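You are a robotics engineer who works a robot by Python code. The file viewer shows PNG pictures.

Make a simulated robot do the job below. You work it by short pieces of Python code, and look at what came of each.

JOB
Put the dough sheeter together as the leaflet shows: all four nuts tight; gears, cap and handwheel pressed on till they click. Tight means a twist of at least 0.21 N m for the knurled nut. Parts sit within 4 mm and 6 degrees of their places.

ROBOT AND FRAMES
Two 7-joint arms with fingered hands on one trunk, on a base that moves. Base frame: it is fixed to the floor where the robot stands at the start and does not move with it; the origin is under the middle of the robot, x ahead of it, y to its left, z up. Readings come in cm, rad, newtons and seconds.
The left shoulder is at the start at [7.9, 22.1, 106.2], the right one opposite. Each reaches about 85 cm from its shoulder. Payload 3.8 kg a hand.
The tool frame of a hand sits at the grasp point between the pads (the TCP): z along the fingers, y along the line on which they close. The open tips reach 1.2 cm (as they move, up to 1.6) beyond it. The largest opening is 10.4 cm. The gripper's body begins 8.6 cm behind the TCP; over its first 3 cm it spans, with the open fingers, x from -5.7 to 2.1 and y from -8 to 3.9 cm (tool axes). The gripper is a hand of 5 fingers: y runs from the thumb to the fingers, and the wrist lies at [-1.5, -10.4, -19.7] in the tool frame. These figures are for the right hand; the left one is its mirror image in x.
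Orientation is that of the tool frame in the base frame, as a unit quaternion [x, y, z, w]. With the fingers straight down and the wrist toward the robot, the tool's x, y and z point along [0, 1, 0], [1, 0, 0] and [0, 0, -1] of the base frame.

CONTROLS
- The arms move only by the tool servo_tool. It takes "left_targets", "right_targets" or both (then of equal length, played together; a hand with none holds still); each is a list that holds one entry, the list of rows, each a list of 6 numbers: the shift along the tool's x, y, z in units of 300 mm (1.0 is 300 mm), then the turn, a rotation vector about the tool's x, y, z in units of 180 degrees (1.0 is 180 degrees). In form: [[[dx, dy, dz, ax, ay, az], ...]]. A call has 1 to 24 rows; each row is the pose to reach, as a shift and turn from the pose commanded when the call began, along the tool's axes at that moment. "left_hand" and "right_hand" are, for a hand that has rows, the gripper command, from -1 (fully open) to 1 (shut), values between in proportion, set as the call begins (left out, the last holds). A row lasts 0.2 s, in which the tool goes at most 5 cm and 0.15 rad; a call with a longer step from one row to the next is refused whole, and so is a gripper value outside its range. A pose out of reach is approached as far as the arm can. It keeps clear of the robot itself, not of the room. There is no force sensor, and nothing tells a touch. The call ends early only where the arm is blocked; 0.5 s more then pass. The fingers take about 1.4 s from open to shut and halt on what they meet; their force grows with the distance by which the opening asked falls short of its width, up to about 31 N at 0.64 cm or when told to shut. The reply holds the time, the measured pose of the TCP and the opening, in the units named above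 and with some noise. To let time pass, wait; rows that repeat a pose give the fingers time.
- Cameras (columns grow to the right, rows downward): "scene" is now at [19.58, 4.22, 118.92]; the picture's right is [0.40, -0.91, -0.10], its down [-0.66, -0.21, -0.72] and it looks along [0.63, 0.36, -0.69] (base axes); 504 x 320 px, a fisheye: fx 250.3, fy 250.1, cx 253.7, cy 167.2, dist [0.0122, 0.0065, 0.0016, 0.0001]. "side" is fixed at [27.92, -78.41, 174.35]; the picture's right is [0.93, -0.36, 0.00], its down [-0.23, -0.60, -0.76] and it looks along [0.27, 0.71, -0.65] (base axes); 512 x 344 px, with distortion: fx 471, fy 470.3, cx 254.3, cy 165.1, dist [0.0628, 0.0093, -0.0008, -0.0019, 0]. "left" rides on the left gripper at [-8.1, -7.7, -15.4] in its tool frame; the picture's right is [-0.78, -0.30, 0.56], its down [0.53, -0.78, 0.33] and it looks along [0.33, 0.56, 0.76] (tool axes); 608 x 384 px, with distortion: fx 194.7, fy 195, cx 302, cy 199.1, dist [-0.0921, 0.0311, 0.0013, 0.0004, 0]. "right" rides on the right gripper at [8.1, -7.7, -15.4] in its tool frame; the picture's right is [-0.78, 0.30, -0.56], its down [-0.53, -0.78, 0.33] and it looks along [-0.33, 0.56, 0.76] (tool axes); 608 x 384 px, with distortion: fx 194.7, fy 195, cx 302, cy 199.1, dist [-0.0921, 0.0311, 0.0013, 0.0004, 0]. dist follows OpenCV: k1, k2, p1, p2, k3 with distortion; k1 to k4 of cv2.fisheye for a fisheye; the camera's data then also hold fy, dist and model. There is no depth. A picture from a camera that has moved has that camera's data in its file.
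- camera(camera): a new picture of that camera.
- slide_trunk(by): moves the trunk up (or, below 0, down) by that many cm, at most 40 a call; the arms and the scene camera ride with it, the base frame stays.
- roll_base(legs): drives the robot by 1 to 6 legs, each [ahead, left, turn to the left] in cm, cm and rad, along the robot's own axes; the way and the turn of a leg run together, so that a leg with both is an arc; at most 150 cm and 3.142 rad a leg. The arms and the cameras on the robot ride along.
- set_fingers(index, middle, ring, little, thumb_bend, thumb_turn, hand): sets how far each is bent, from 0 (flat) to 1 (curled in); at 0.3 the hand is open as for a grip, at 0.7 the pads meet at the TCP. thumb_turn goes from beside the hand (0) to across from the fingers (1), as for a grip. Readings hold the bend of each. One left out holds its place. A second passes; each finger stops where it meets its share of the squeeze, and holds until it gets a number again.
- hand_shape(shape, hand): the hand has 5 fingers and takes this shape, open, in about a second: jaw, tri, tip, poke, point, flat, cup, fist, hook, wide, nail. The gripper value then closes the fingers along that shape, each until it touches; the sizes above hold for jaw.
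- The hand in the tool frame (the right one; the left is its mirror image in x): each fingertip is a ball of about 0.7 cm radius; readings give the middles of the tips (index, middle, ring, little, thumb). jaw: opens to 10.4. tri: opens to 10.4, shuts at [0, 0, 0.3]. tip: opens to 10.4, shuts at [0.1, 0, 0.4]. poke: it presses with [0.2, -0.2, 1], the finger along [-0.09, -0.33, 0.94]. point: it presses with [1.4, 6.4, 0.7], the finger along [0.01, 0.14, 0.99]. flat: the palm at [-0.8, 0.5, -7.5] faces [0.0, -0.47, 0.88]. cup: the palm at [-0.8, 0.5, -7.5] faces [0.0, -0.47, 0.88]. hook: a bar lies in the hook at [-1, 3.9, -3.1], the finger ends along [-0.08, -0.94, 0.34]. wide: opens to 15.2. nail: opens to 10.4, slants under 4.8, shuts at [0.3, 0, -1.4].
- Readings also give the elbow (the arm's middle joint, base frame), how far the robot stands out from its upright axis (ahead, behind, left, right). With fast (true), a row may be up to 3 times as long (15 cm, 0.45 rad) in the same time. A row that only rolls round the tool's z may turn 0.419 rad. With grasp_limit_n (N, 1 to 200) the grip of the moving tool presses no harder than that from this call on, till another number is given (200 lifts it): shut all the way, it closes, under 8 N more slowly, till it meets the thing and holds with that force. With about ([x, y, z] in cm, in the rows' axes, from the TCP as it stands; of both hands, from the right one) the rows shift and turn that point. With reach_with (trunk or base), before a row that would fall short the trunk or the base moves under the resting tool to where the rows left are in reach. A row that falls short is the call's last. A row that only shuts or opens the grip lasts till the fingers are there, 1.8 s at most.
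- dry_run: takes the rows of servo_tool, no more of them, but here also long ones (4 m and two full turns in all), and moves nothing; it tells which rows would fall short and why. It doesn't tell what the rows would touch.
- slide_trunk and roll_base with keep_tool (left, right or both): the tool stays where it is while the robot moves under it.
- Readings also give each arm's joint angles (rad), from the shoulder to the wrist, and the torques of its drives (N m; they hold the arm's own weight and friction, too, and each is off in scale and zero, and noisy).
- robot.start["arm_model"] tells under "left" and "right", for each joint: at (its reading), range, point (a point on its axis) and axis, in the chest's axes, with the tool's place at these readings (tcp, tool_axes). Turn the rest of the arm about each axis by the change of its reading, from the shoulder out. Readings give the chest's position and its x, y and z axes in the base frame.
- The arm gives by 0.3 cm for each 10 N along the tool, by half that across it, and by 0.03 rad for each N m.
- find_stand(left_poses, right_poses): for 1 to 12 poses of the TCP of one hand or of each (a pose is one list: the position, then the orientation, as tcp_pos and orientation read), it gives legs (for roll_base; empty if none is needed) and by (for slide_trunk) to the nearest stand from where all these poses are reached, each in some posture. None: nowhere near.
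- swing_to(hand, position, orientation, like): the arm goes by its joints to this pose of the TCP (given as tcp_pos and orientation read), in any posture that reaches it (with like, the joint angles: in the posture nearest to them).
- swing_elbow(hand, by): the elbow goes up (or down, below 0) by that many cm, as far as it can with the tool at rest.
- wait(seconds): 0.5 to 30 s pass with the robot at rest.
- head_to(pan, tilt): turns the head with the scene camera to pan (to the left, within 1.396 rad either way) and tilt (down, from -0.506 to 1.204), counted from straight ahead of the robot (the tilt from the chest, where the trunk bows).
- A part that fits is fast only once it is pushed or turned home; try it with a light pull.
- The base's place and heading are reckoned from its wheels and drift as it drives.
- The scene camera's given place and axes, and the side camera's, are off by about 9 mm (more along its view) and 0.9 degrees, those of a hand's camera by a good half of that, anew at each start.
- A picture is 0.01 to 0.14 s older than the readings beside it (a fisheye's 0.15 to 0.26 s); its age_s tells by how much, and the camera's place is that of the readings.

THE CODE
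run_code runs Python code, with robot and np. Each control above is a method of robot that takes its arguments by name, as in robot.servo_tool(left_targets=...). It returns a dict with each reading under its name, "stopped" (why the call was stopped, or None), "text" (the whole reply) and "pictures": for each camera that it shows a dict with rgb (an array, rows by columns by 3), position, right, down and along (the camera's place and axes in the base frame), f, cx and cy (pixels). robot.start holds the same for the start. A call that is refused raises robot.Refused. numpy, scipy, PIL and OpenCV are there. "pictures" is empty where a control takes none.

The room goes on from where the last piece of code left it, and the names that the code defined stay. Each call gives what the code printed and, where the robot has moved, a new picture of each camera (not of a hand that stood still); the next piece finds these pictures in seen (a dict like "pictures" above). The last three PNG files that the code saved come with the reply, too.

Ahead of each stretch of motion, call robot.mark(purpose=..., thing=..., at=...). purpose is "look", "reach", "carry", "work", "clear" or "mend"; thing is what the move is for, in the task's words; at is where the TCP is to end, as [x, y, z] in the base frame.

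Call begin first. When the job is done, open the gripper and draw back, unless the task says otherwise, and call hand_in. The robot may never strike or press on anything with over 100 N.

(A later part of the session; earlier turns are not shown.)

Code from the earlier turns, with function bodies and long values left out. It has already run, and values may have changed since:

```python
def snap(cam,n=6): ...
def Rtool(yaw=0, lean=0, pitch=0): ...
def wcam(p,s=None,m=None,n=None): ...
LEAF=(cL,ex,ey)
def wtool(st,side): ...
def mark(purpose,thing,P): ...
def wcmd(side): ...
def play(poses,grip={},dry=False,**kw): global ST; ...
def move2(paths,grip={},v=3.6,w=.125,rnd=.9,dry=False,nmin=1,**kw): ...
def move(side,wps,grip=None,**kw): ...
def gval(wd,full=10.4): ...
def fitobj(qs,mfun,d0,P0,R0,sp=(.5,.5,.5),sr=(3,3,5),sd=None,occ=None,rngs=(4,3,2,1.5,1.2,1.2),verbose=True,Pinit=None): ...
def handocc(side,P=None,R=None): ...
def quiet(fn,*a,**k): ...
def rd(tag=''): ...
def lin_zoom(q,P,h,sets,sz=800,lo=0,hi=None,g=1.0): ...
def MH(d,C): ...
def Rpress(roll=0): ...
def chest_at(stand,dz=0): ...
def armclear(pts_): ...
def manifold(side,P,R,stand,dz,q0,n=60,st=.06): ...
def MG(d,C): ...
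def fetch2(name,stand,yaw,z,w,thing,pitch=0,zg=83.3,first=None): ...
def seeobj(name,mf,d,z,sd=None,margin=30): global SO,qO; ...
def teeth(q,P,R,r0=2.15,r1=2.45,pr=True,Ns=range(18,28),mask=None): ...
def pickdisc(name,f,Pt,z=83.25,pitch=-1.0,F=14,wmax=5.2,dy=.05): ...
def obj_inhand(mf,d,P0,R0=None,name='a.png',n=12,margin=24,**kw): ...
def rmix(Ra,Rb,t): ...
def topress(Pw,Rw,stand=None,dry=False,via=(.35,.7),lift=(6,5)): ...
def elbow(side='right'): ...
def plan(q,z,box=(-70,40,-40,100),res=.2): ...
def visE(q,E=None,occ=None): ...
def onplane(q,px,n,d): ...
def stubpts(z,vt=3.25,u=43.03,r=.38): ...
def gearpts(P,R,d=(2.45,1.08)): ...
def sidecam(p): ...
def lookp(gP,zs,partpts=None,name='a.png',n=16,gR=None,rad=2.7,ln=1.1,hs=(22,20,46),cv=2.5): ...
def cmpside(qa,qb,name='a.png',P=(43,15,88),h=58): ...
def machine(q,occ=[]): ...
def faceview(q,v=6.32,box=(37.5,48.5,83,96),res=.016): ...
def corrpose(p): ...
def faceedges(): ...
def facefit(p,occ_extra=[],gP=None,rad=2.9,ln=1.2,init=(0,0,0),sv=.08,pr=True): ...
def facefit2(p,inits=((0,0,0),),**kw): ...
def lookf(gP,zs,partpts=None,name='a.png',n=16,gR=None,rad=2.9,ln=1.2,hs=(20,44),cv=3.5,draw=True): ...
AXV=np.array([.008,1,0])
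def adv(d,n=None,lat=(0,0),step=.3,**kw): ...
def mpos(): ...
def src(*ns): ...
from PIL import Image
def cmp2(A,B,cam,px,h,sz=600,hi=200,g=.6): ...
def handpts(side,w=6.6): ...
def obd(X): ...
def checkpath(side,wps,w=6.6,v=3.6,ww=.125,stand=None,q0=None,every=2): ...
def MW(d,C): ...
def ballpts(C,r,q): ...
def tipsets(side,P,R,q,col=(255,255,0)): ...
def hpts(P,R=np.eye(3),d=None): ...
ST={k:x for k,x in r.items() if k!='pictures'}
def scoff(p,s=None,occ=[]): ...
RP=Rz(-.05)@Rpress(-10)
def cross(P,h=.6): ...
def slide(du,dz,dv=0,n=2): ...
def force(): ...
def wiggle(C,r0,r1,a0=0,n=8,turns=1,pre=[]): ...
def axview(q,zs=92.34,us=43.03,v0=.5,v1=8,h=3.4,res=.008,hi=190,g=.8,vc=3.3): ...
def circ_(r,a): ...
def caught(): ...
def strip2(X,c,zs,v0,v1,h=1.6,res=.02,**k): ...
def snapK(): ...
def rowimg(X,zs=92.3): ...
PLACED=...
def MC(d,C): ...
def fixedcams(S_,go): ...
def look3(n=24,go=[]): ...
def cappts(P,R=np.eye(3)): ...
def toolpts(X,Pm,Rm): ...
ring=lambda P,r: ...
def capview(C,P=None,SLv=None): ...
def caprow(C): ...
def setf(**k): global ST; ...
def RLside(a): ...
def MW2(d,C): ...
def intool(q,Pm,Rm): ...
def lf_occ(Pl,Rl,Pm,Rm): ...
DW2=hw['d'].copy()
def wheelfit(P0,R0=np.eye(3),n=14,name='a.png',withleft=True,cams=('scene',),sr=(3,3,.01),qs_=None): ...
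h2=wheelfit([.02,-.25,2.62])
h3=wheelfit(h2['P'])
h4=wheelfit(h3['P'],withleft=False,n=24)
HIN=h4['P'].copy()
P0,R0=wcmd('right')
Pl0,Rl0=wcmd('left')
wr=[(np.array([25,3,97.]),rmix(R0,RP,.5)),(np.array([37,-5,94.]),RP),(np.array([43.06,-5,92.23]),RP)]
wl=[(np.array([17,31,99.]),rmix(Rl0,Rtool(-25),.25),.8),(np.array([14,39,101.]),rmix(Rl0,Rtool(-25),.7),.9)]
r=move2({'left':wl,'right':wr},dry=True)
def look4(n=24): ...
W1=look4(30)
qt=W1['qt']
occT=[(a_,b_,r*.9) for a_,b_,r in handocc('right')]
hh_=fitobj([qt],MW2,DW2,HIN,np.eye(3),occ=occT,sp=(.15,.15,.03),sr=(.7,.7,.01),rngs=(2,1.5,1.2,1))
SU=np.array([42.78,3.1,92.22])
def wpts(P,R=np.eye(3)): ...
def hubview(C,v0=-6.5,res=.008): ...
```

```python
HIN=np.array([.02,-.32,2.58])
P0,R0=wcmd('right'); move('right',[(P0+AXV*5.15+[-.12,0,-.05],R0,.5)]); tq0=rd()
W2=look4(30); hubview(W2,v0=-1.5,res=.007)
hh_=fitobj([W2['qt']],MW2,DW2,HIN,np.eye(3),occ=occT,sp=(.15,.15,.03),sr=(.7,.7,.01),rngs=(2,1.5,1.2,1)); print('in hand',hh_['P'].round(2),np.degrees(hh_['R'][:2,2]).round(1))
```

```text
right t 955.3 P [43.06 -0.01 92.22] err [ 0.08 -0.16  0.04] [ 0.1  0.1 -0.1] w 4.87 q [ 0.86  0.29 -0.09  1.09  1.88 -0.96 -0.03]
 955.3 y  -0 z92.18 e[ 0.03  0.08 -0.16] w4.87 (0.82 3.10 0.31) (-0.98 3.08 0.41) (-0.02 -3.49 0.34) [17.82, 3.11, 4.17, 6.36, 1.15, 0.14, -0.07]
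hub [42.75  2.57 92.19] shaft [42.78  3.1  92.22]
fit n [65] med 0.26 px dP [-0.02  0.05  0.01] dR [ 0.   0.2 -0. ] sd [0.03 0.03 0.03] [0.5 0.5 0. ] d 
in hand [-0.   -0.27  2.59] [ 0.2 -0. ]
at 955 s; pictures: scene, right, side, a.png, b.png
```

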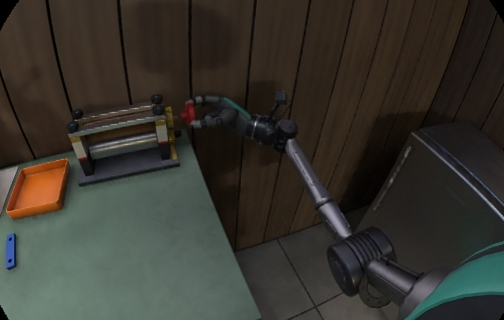

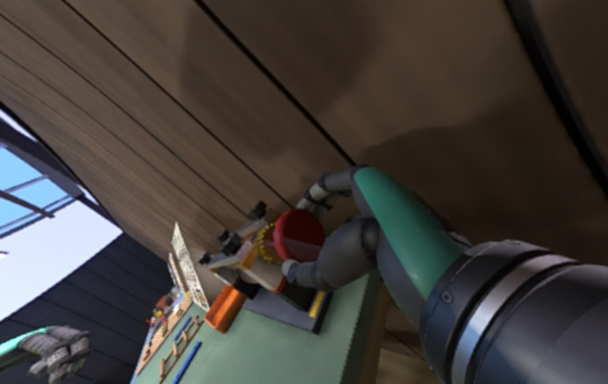

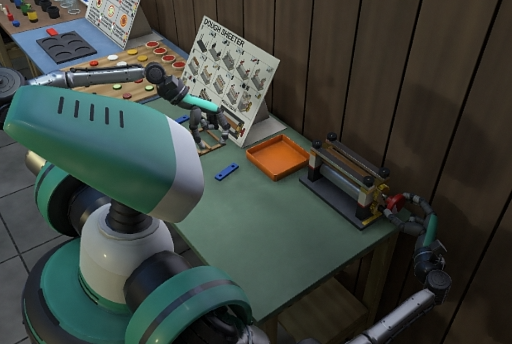

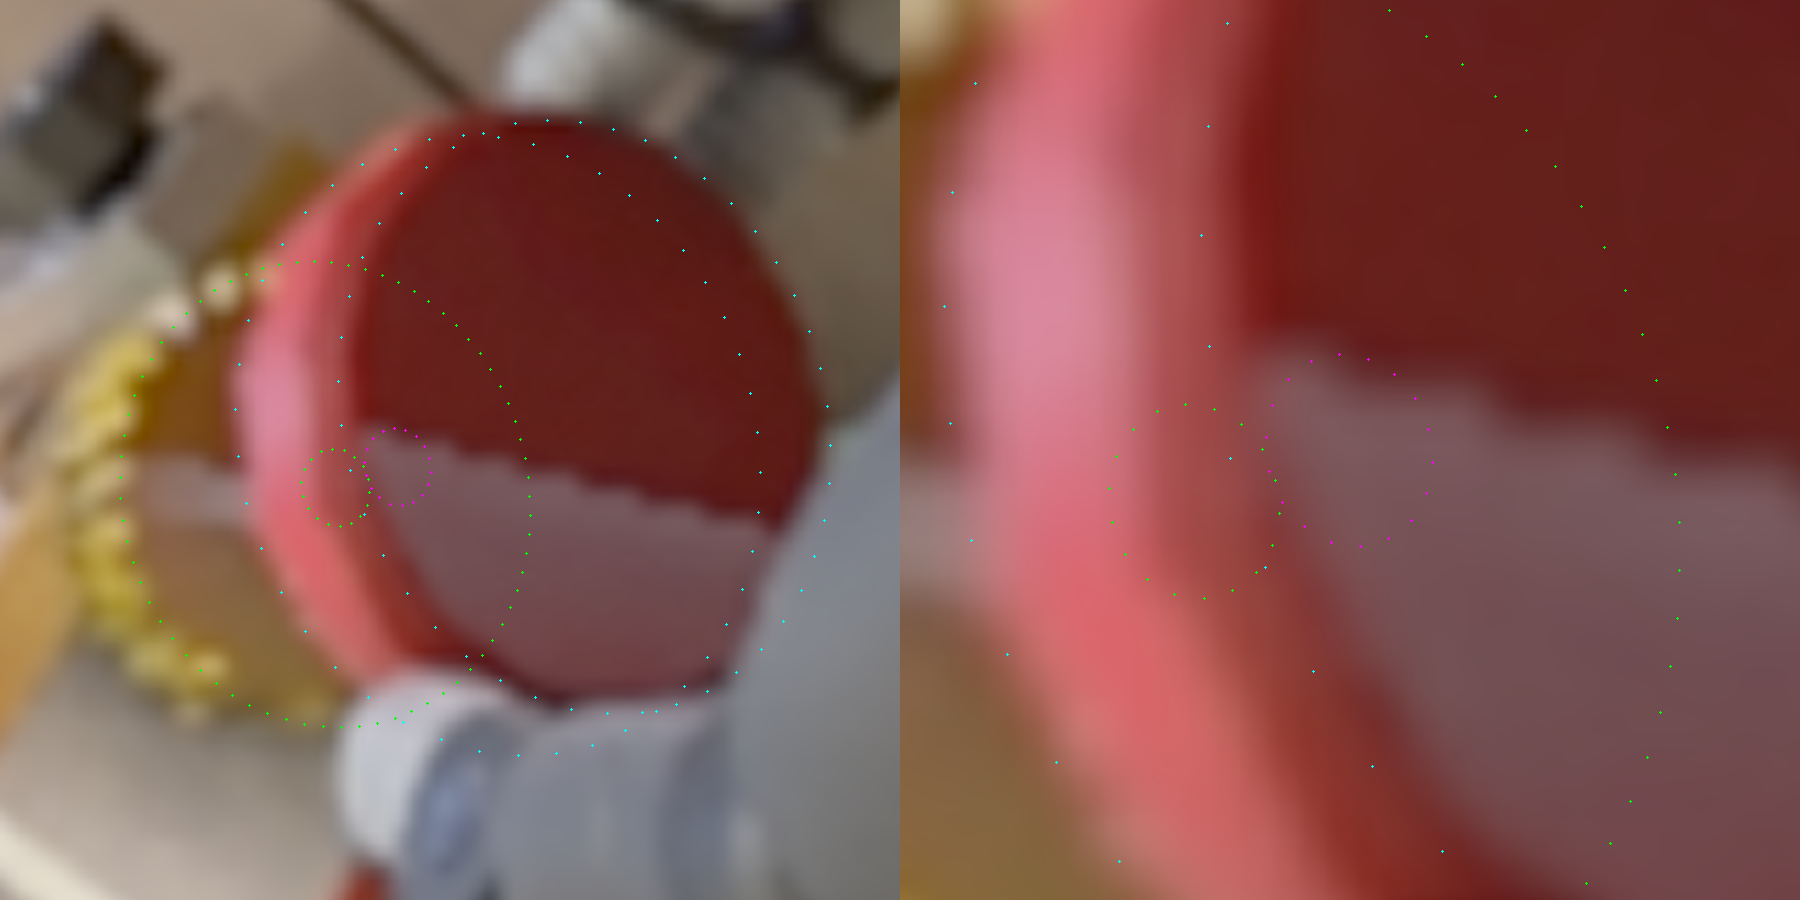

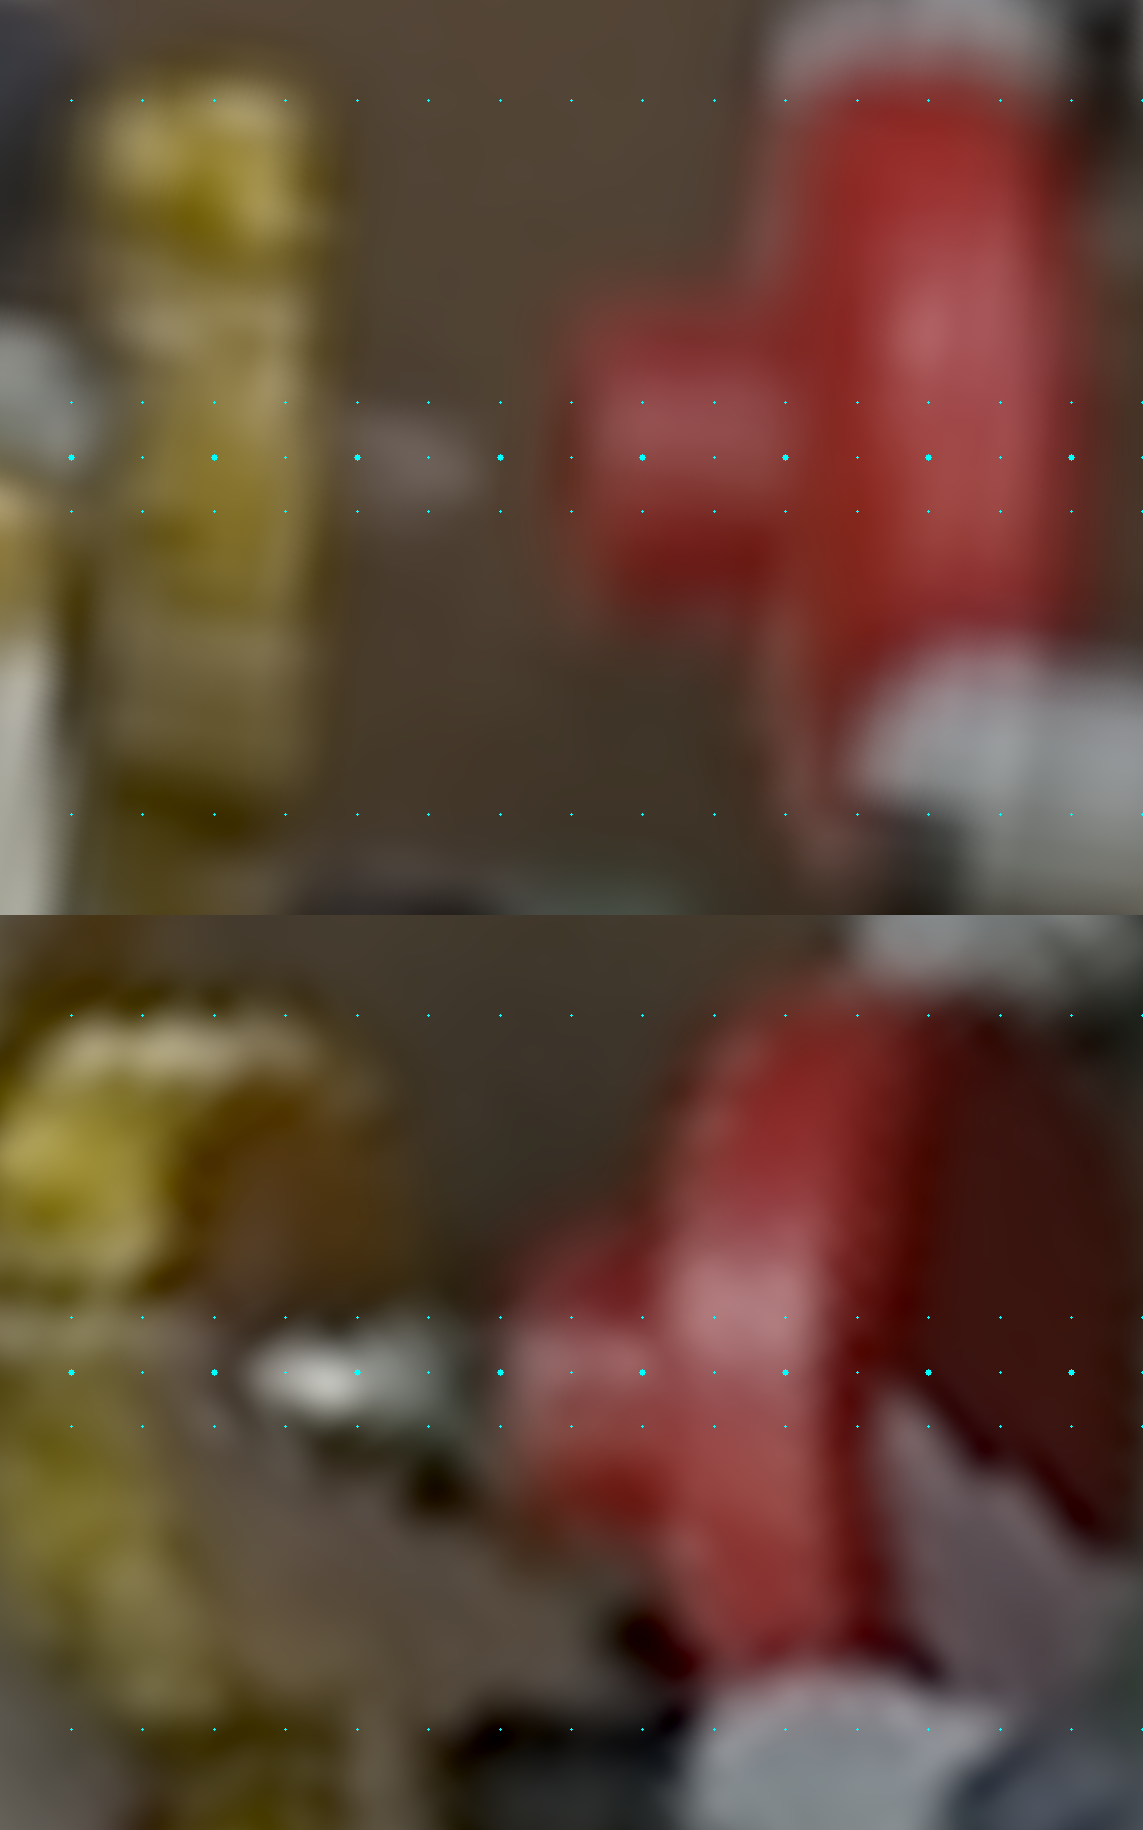

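```python
mark('work','handwheel',[43.05,2.2,92.2])
def hubrow(C):
    return np.hstack([axview(C['qs'],zs=91.3,v0=22.5,v1=27,vc=24.7,h=1.6,res=.0125,g=.5,hi=150)[0]]+[axview(C[c],zs=92.3,v0=-.5,v1=6.5,vc=3.3,h=1.6,res=.0125,g=.6,hi=170)[0] for c in ('qs','qd')])
WW=[W2]
F=slide(0,0,.8,n=3); WW.append(look4(10))
if F[1]<3: F=slide(0,0,.45,n=2); WW.append(look4(10))
Image.fromarray(np.vstack([hubrow(C) for C in WW])).save('a.png')
```

```text
956.4 y  -0 z92.18 e[-0.02 -0.07 -0.06] w4.66 (0.93 2.84 0.39) (-0.96 2.93 0.44) (0.05 -3.24 0.29) [18.03, 2.65, 4.15, 6.23, 1.15, 0.08, -0.09]
   cmd [42.99  0.95 92.18] err [-0.06 -0.06 -0.03] F world [ 0.1  0.5 -0. ]
 957.1 y  -0 z92.18 e[ 0.08 -0.1  -0.21] w4.45 (0.93 2.84 0.39) (-0.96 2.93 0.44) (-0.03 -3.32 0.33) [17.09, 1.83, 2.93, 6.29, 0.88, -0.47, -0.17]
   cmd [42.99  1.4  92.18] err [-0.11 -0.21  0.06] F world [-1.5  2.4 -1.2]
at 957 s; pictures: scene, right, side, a.png
```

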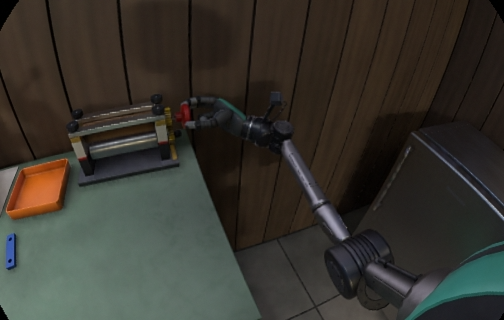

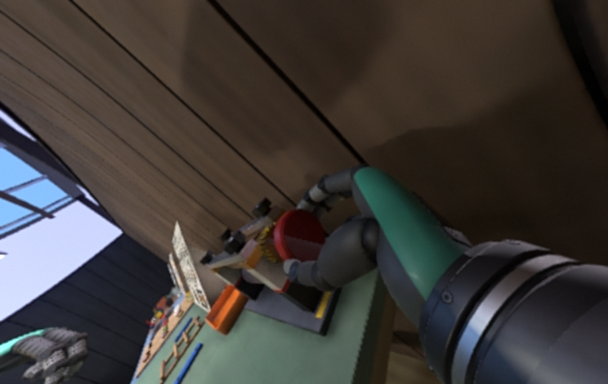

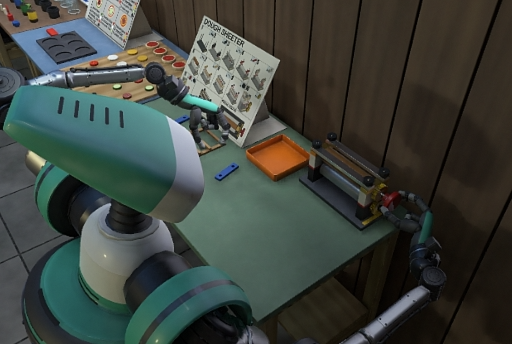

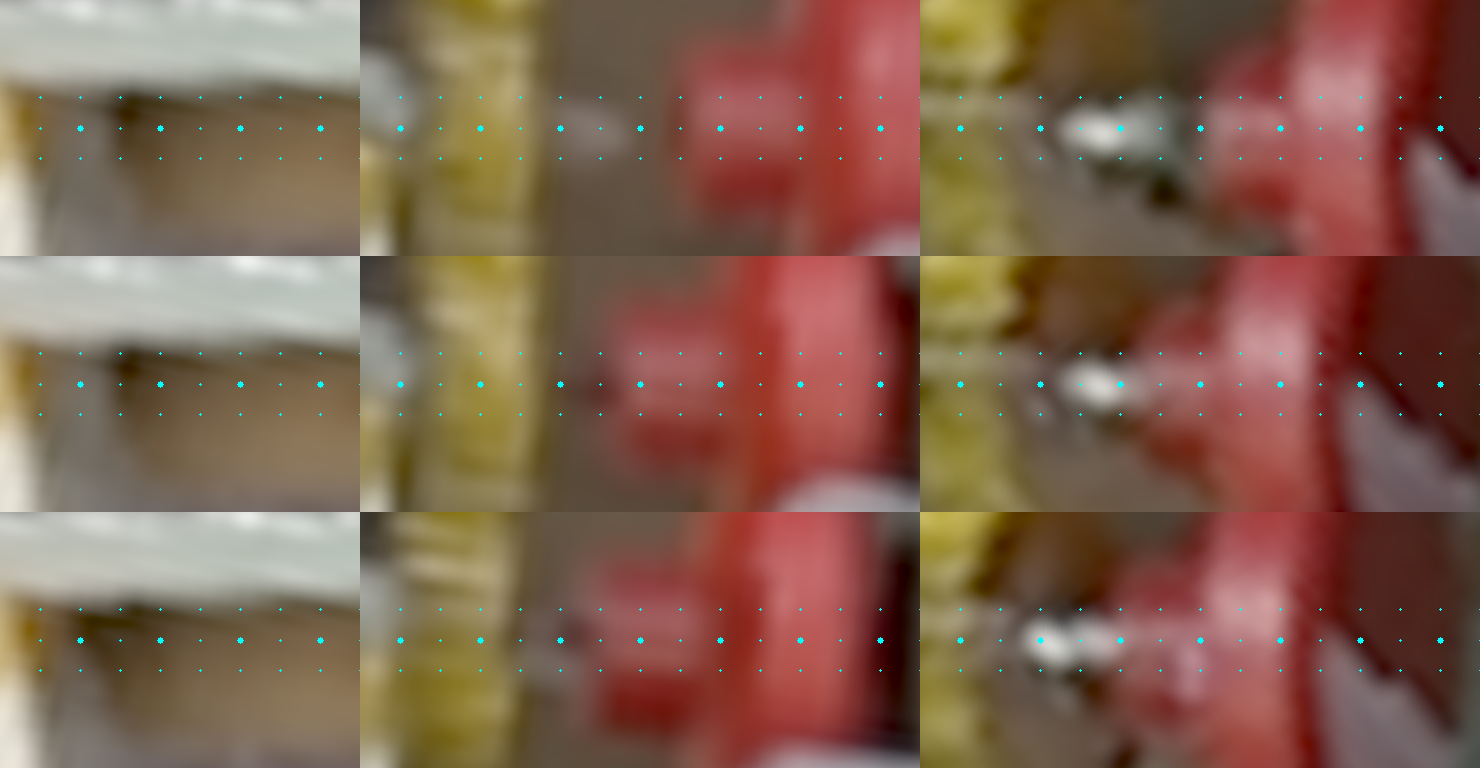

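```python
F=slide(.22,.12,.15,n=3); WW.append(look4(10)); print('hub',(WW[-1]['PR'][0]+WW[-1]['PR'][1]@HIN).round(2))
Image.fromarray(np.vstack([hubrow(C) for C in WW[-2:]])).save('a.png')
```

```text
958.1 y  -0 z92.30 e[ 0.02 -0.25 -0.23] w4.40 (0.89 2.81 0.45) (-0.96 2.93 0.44) (-0.03 -3.32 0.33) [18.73, 3.32, 3.98, 6.22, 1.03, 0.21, -0.06]
   cmd [43.21  1.55 92.3 ] err [-0.25 -0.23 -0.02] F world [0.9 0.4 0.1]
hub [42.65  3.9  92.24]
at 958 s; pictures: scene, side, a.png
```

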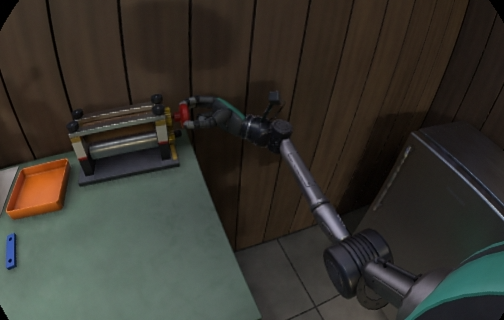

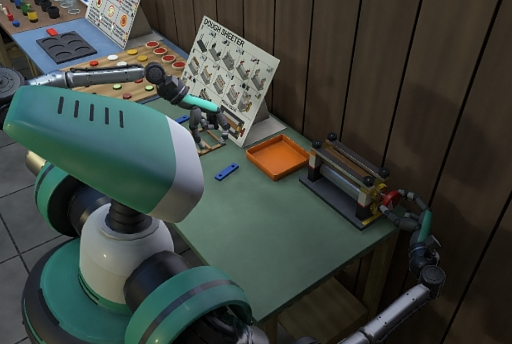

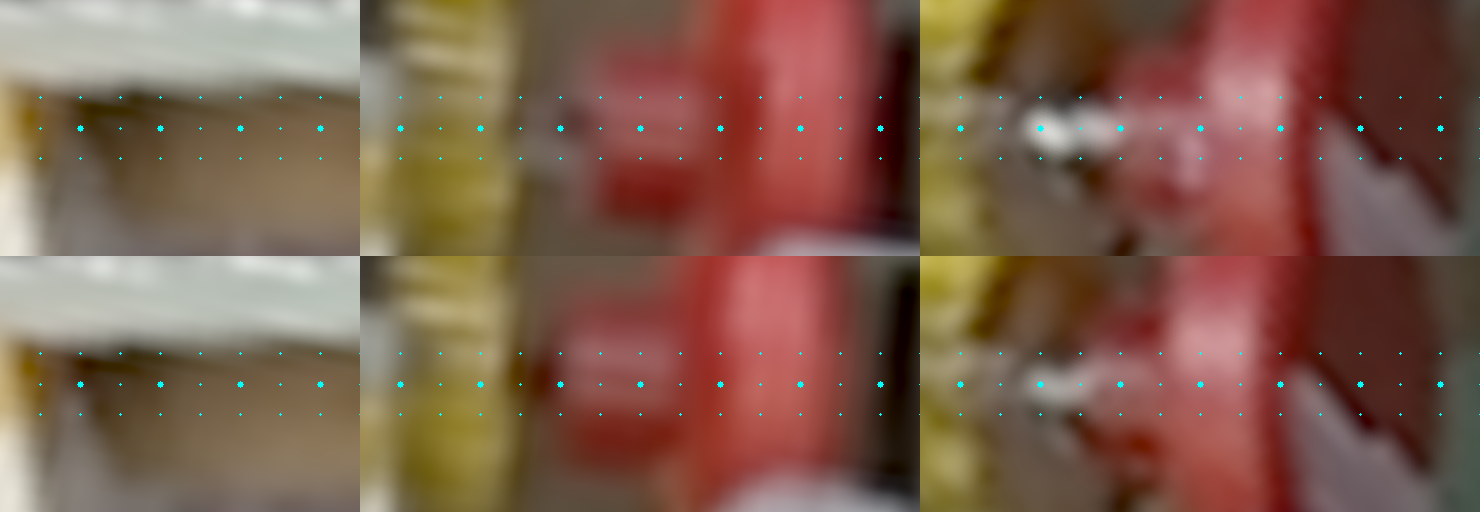

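```python
F=adv(.8,lat=(-.08,-.02),step=.3); WW=[look4(8)]
for i in range(6):
    if F[1]>8: break
    F=adv(.24); WW.append(look4(8))
Image.fromarray(np.vstack([hubrow(C) for C in WW])).save('a.png')
```

```text
959.0 y  -0 z92.28 e[ 0.06 -0.   -0.27] w4.42 (0.92 2.95 0.33) (-0.96 2.93 0.44) (-0.02 -3.26 0.34) [17.74, 2.2, 3.6, 6.3, 0.9, 0.11, -0.08]
   cmd [43.14  2.35 92.28] err [-0.01 -0.27  0.06] F world [ 1.1  2.  -0.6] M [ 0.   -0.01  0.03]
 959.9 y  -0 z92.28 e[ 0.05 -0.09 -0.39] w4.42 (0.92 2.95 0.33) (-0.96 2.93 0.44) (-0.02 -3.26 0.34) [17.89, 0.68, 2.42, 6.0, 0.82, -0.25, -0.19]
   cmd [43.14  2.59 92.28] err [-0.1  -0.39  0.03] F world [ 1.1  4.8 -1.1] M [ 0.01  0.   -0.05]
 960.7 y  -0 z92.28 e[-0.02 -0.   -0.48] w4.43 (0.92 2.95 0.33) (-0.96 2.93 0.44) (-0.02 -3.26 0.34) [17.34, 0.27, 1.43, 6.48, 0.7, -0.7, -0.17]
   cmd [43.14  2.83 92.28] err [-0.   -0.48 -0.02] F world [-0.5  6.1 -1.4] M [ 0.01 -0.01  0.02]
 961.4 y  -0 z92.28 e[-0.02  0.01 -0.68] w4.47 (0.91 2.79 0.43) (-0.96 2.93 0.44) (-0.01 -3.32 0.27) [18.17, -1.63, -0.29, 6.96, 0.69, -0.72, -0.18]
   cmd [43.14  3.07 92.28] err [ 0.01 -0.68 -0.02] F world [ 1.8 10.8 -0.9] M [ 0.01 -0.01  0.02]
at 961 s; pictures: scene, right, side, a.png
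```

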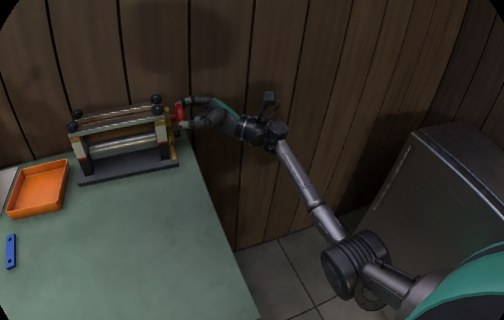

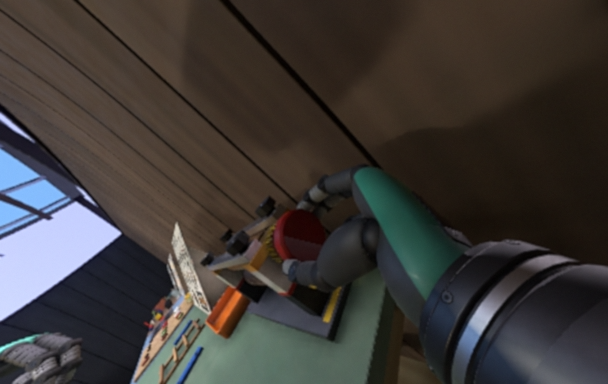

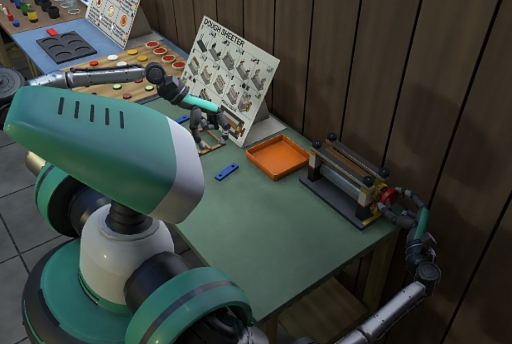

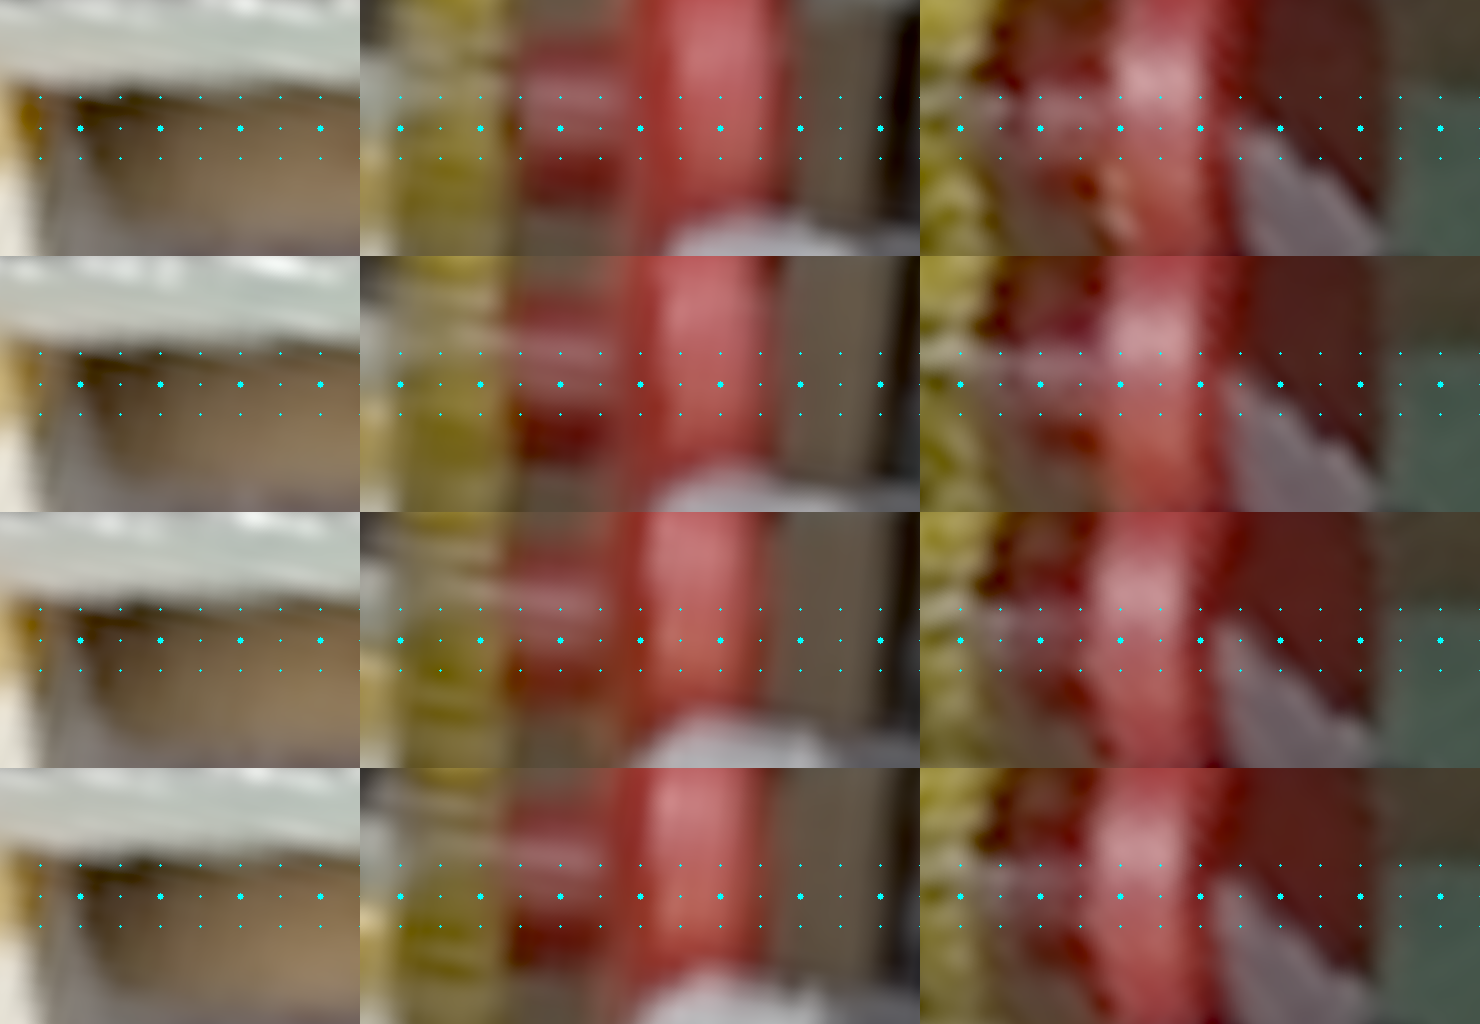

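```python
mark('work','handwheel (light pull)',[43.1,1.9,92.28])
F=adv(-1.0,step=.35); WP_=[look4(10)]
for i in range(3):
    if F[1]<-2.6: break
    F=adv(-.15); WP_.append(look4(10))
Image.fromarray(np.vstack([hubrow(C) for C in [WW[-1]]+WP_])).save('a.png')
```

```text
962.3 y  -0 z92.28 e[-0.02 -0.01  0.14] w4.41 (0.84 2.83 0.38) (-0.96 2.93 0.44) (0.07 -3.28 0.20) [16.74, 3.4, 4.26, 5.97, 0.82, -0.14, -0.09]
   cmd [43.14  2.07 92.28] err [-0.    0.14 -0.02] F world [-1.5 -0.8 -1.4] M [ 0.   -0.01  0.05]
 963.0 y  -0 z92.28 e[ 0.03  0.06 -0.07] w4.41 (0.84 2.83 0.38) (-0.96 2.93 0.44) (0.05 -3.35 0.28) [17.39, 4.04, 4.46, 4.93, 0.74, 0.14, -0.17]
   cmd [43.14  1.92 92.28] err [ 0.06 -0.07  0.04] F world [-0.1 -1.7 -2.1] M [ 0.01 -0.   -0.04]
 963.5 y  -0 z92.28 e[0.02 0.07 0.07] w4.41 (0.84 2.83 0.38) (-0.96 2.93 0.44) (0.05 -3.35 0.28) [17.39, 5.23, 5.43, 4.76, 0.8, 0.28, -0.19]
   cmd [43.13  1.77 92.28] err [0.06 0.07 0.03] F world [-0.7 -4.2 -2. ] M [ 0.01 -0.01 -0.1 ]
at 964 s; pictures: scene, right, side, a.png
```

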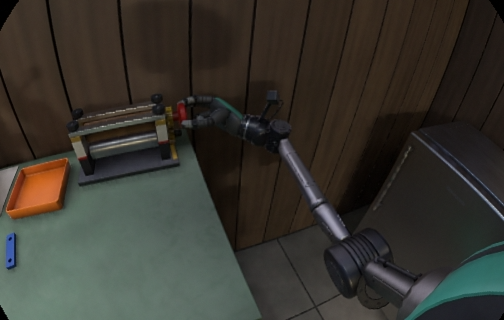

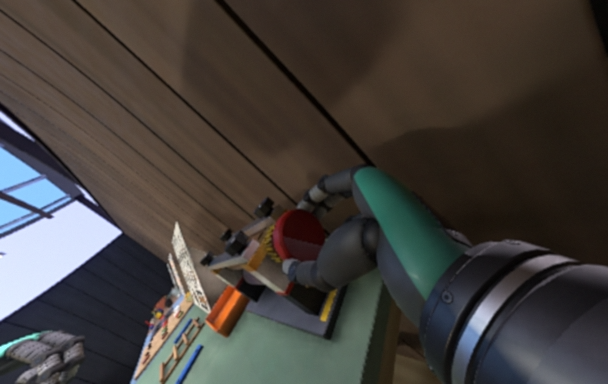

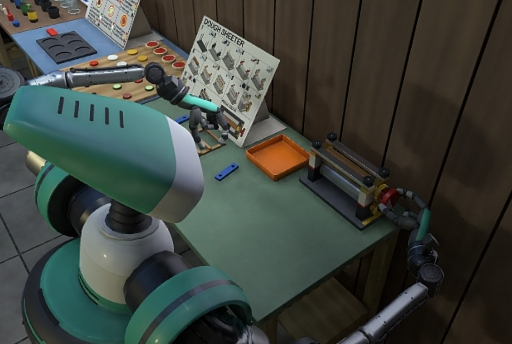

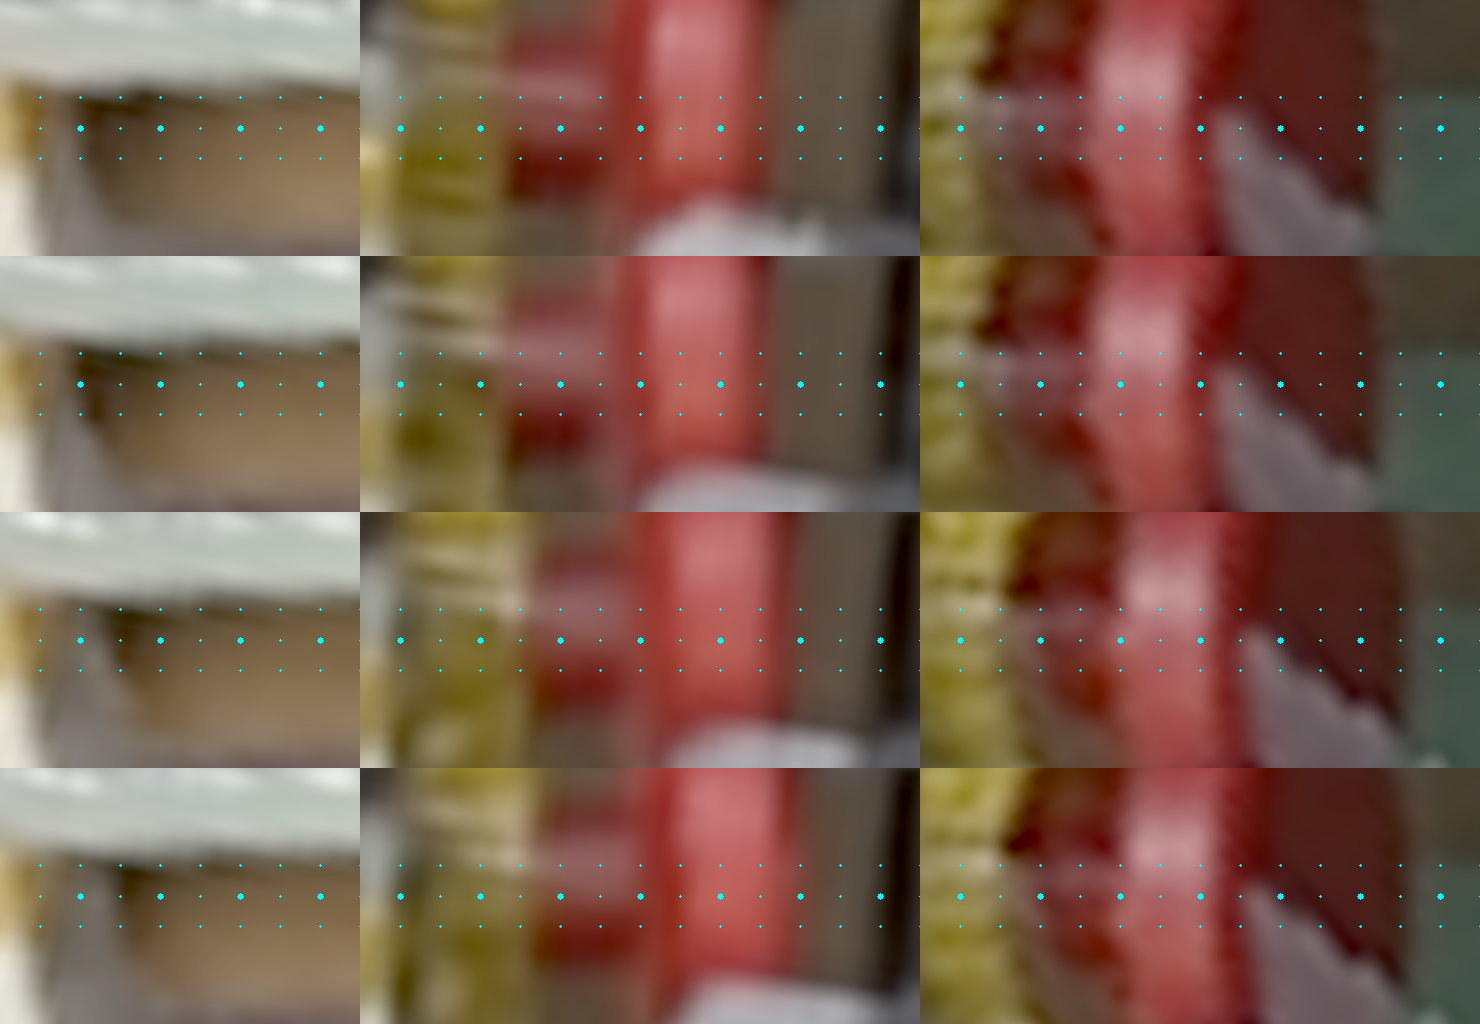

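```python
mark('clear','handwheel',[36,-12,96])
R0=wcmd('right')[1]
quiet(play,{'right':[(np.array([43.14,2.05,92.33]),R0),(np.array([43.14,2.32,92.35]),R0)]}); force()
Wm=look4(10)
quiet(play,{'right':[(np.array([43.14,v_,92.35]),R0) for v_ in (2.3,2.3,2.25,2.1)]},{'right':gval(7.6)},grasp_limit_n=200); rd()
Wr=look4(16)
Image.fromarray(np.vstack([hubrow(C) for C in [WW[-1],WP_[-1],Wm,Wr]])).save('a.png')
```

```text
t 964.2 cmd [43.14  2.32 92.35] err [-0.05 -0.4  -0.08] F [ 1.8  2.6 -0. ]
 966.5 y  -0 z92.35 e[-0.04 -0.12 -0.19] w7.80 (0.82 4.44 0.36) (-0.93 4.55 0.40) (-0.04 -4.57 0.28) [17.96, 3.33, 4.55, 6.1, 1.05, 0.14, -0.06]
at 967 s; pictures: scene, right, side, a.png
```

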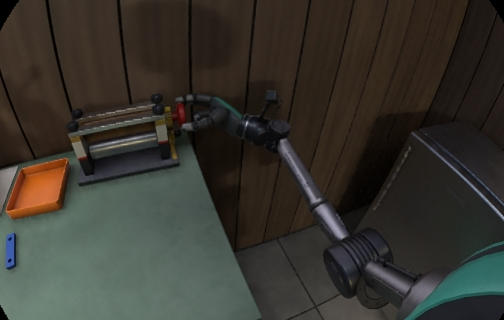

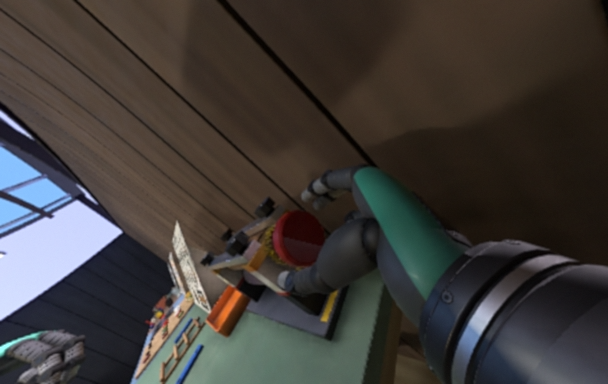

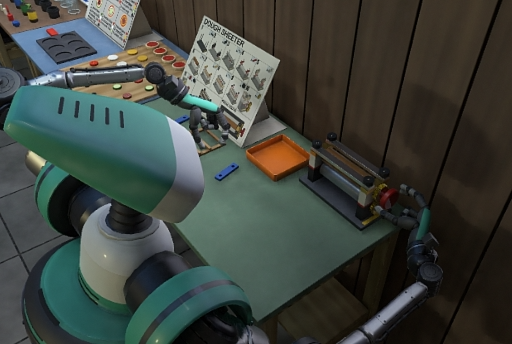

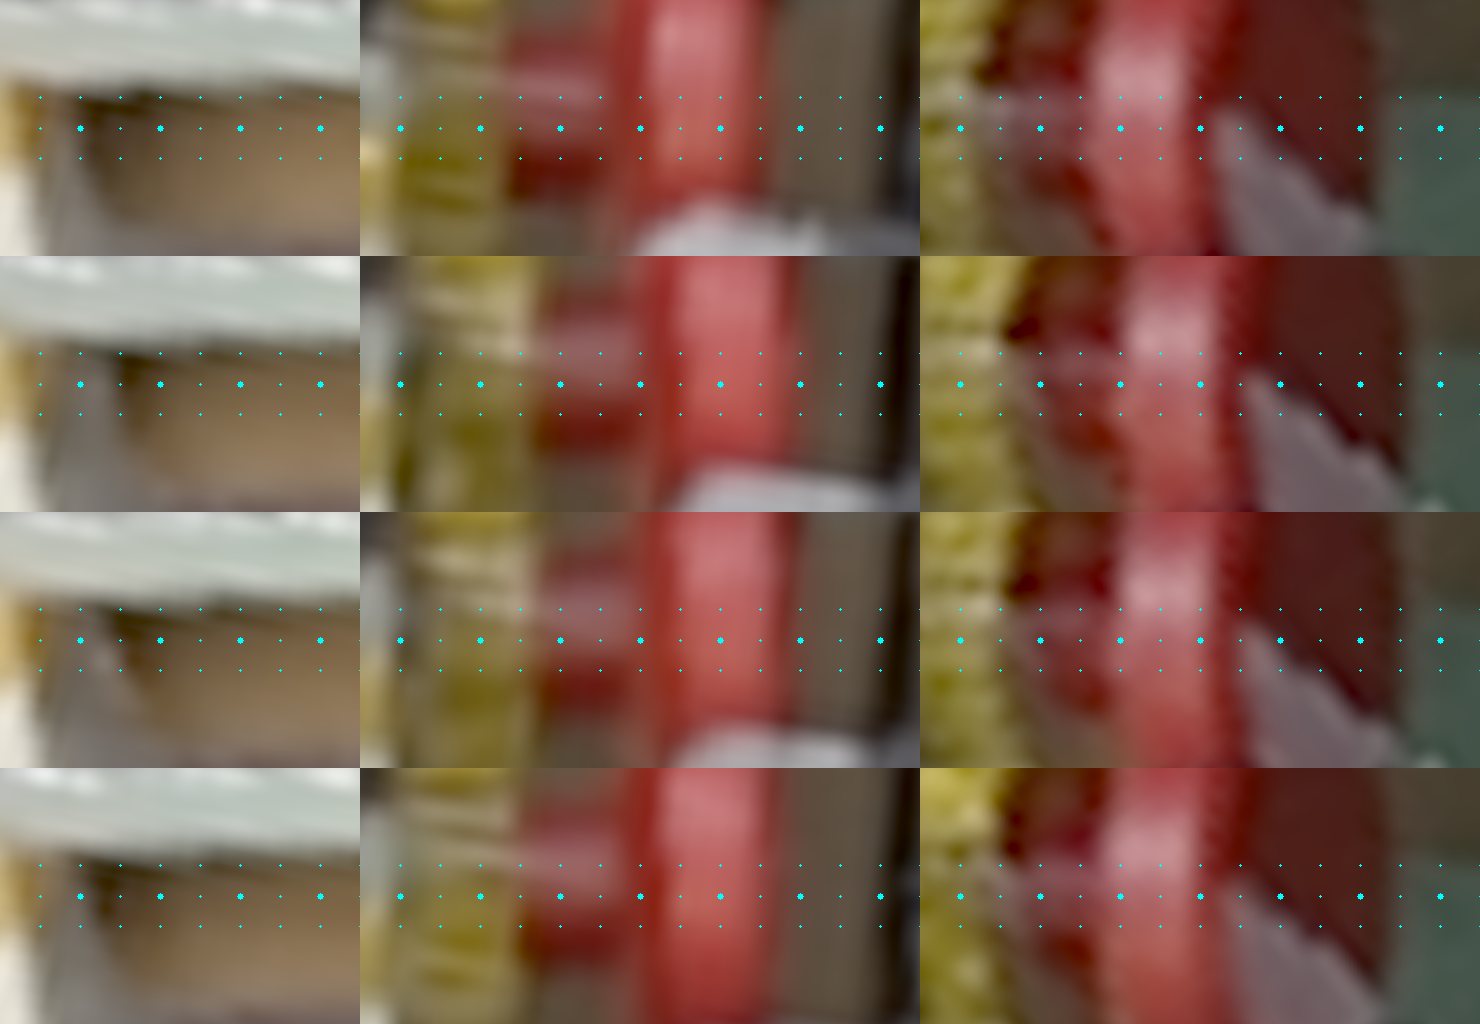

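```python
wr=[(np.array([43.1,-2,92.4]),RP,.6),(np.array([39,-8,94]),RP),(np.array([31,-11,97]),RP)]
checkpath('right',wr,w=7.8,every=3); move('right',wr); elbow()
Fin={c:snap(c,24) for c in ('right','scene','side','left')}
qs,qd=fixedcams(Fin,[(np.array([43,1.2,92.3]),np.array([43,4.7,92.3]),3.0)]); mpos()
Image.fromarray(np.vstack([np.hstack([lin_zoom(qs,[43,14,90],72,[],sz=900,g=.6,hi=200),lin_zoom(qd,[43,14,90],56,[],sz=900,g=.6,hi=200)]),np.hstack([lin_zoom(wcam(Fin['right']),[43,6,90],60,[],sz=900,g=.6,hi=180),lin_zoom(wcam(Fin['left']),[43,16,90],70,[],sz=900,g=.6,hi=200)])])).save('a.png')
try:
    pl=[v for v in (SO['scene'],h2['S']['scene'])]; print(LEAF[0].round(1))
except Exception as e: print(e)
```

```text
0 [43.1  1.5 92.4] shafts 1.5 arm 7.9 elbow [  0. -15.  86.] err 0.0 mg 0.59
3 [41.2 -4.5 93.1] wall 6.0 arm 9.6 elbow [ -1. -17.  86.] err 0.0 mg 0.64
6 [33.8 -9.9 96. ] shafts 12.4 arm 13.5 elbow [ -6. -20.  83.] err 0.0 mg 0.74
8 [ 31. -11.  97.] shafts 14.3 arm 15.0 elbow [ -8. -21.  83.] err 0.0 mg 0.77
right t 968.8 P [ 30.91 -11.13  97.12] err [-0.09 -0.13  0.12] [-0.2  0.1 -0.2] w 7.75 q [ 0.45  0.58  0.18  1.62  2.03 -1.03  0.22]
elbow [-10.5 -26.   84.8] wrist [ 20.8 -30.9  93.9] clear 20.7 chest [-23.3  12.3 108.6] [ 0.45  0.58  0.18  1.62  2.03 -1.03  0.22]
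   machine [42.86 17.11] -0.27
[40.8 73.4 95. ]
at 969 s; pictures: scene, right, side, a.png
```

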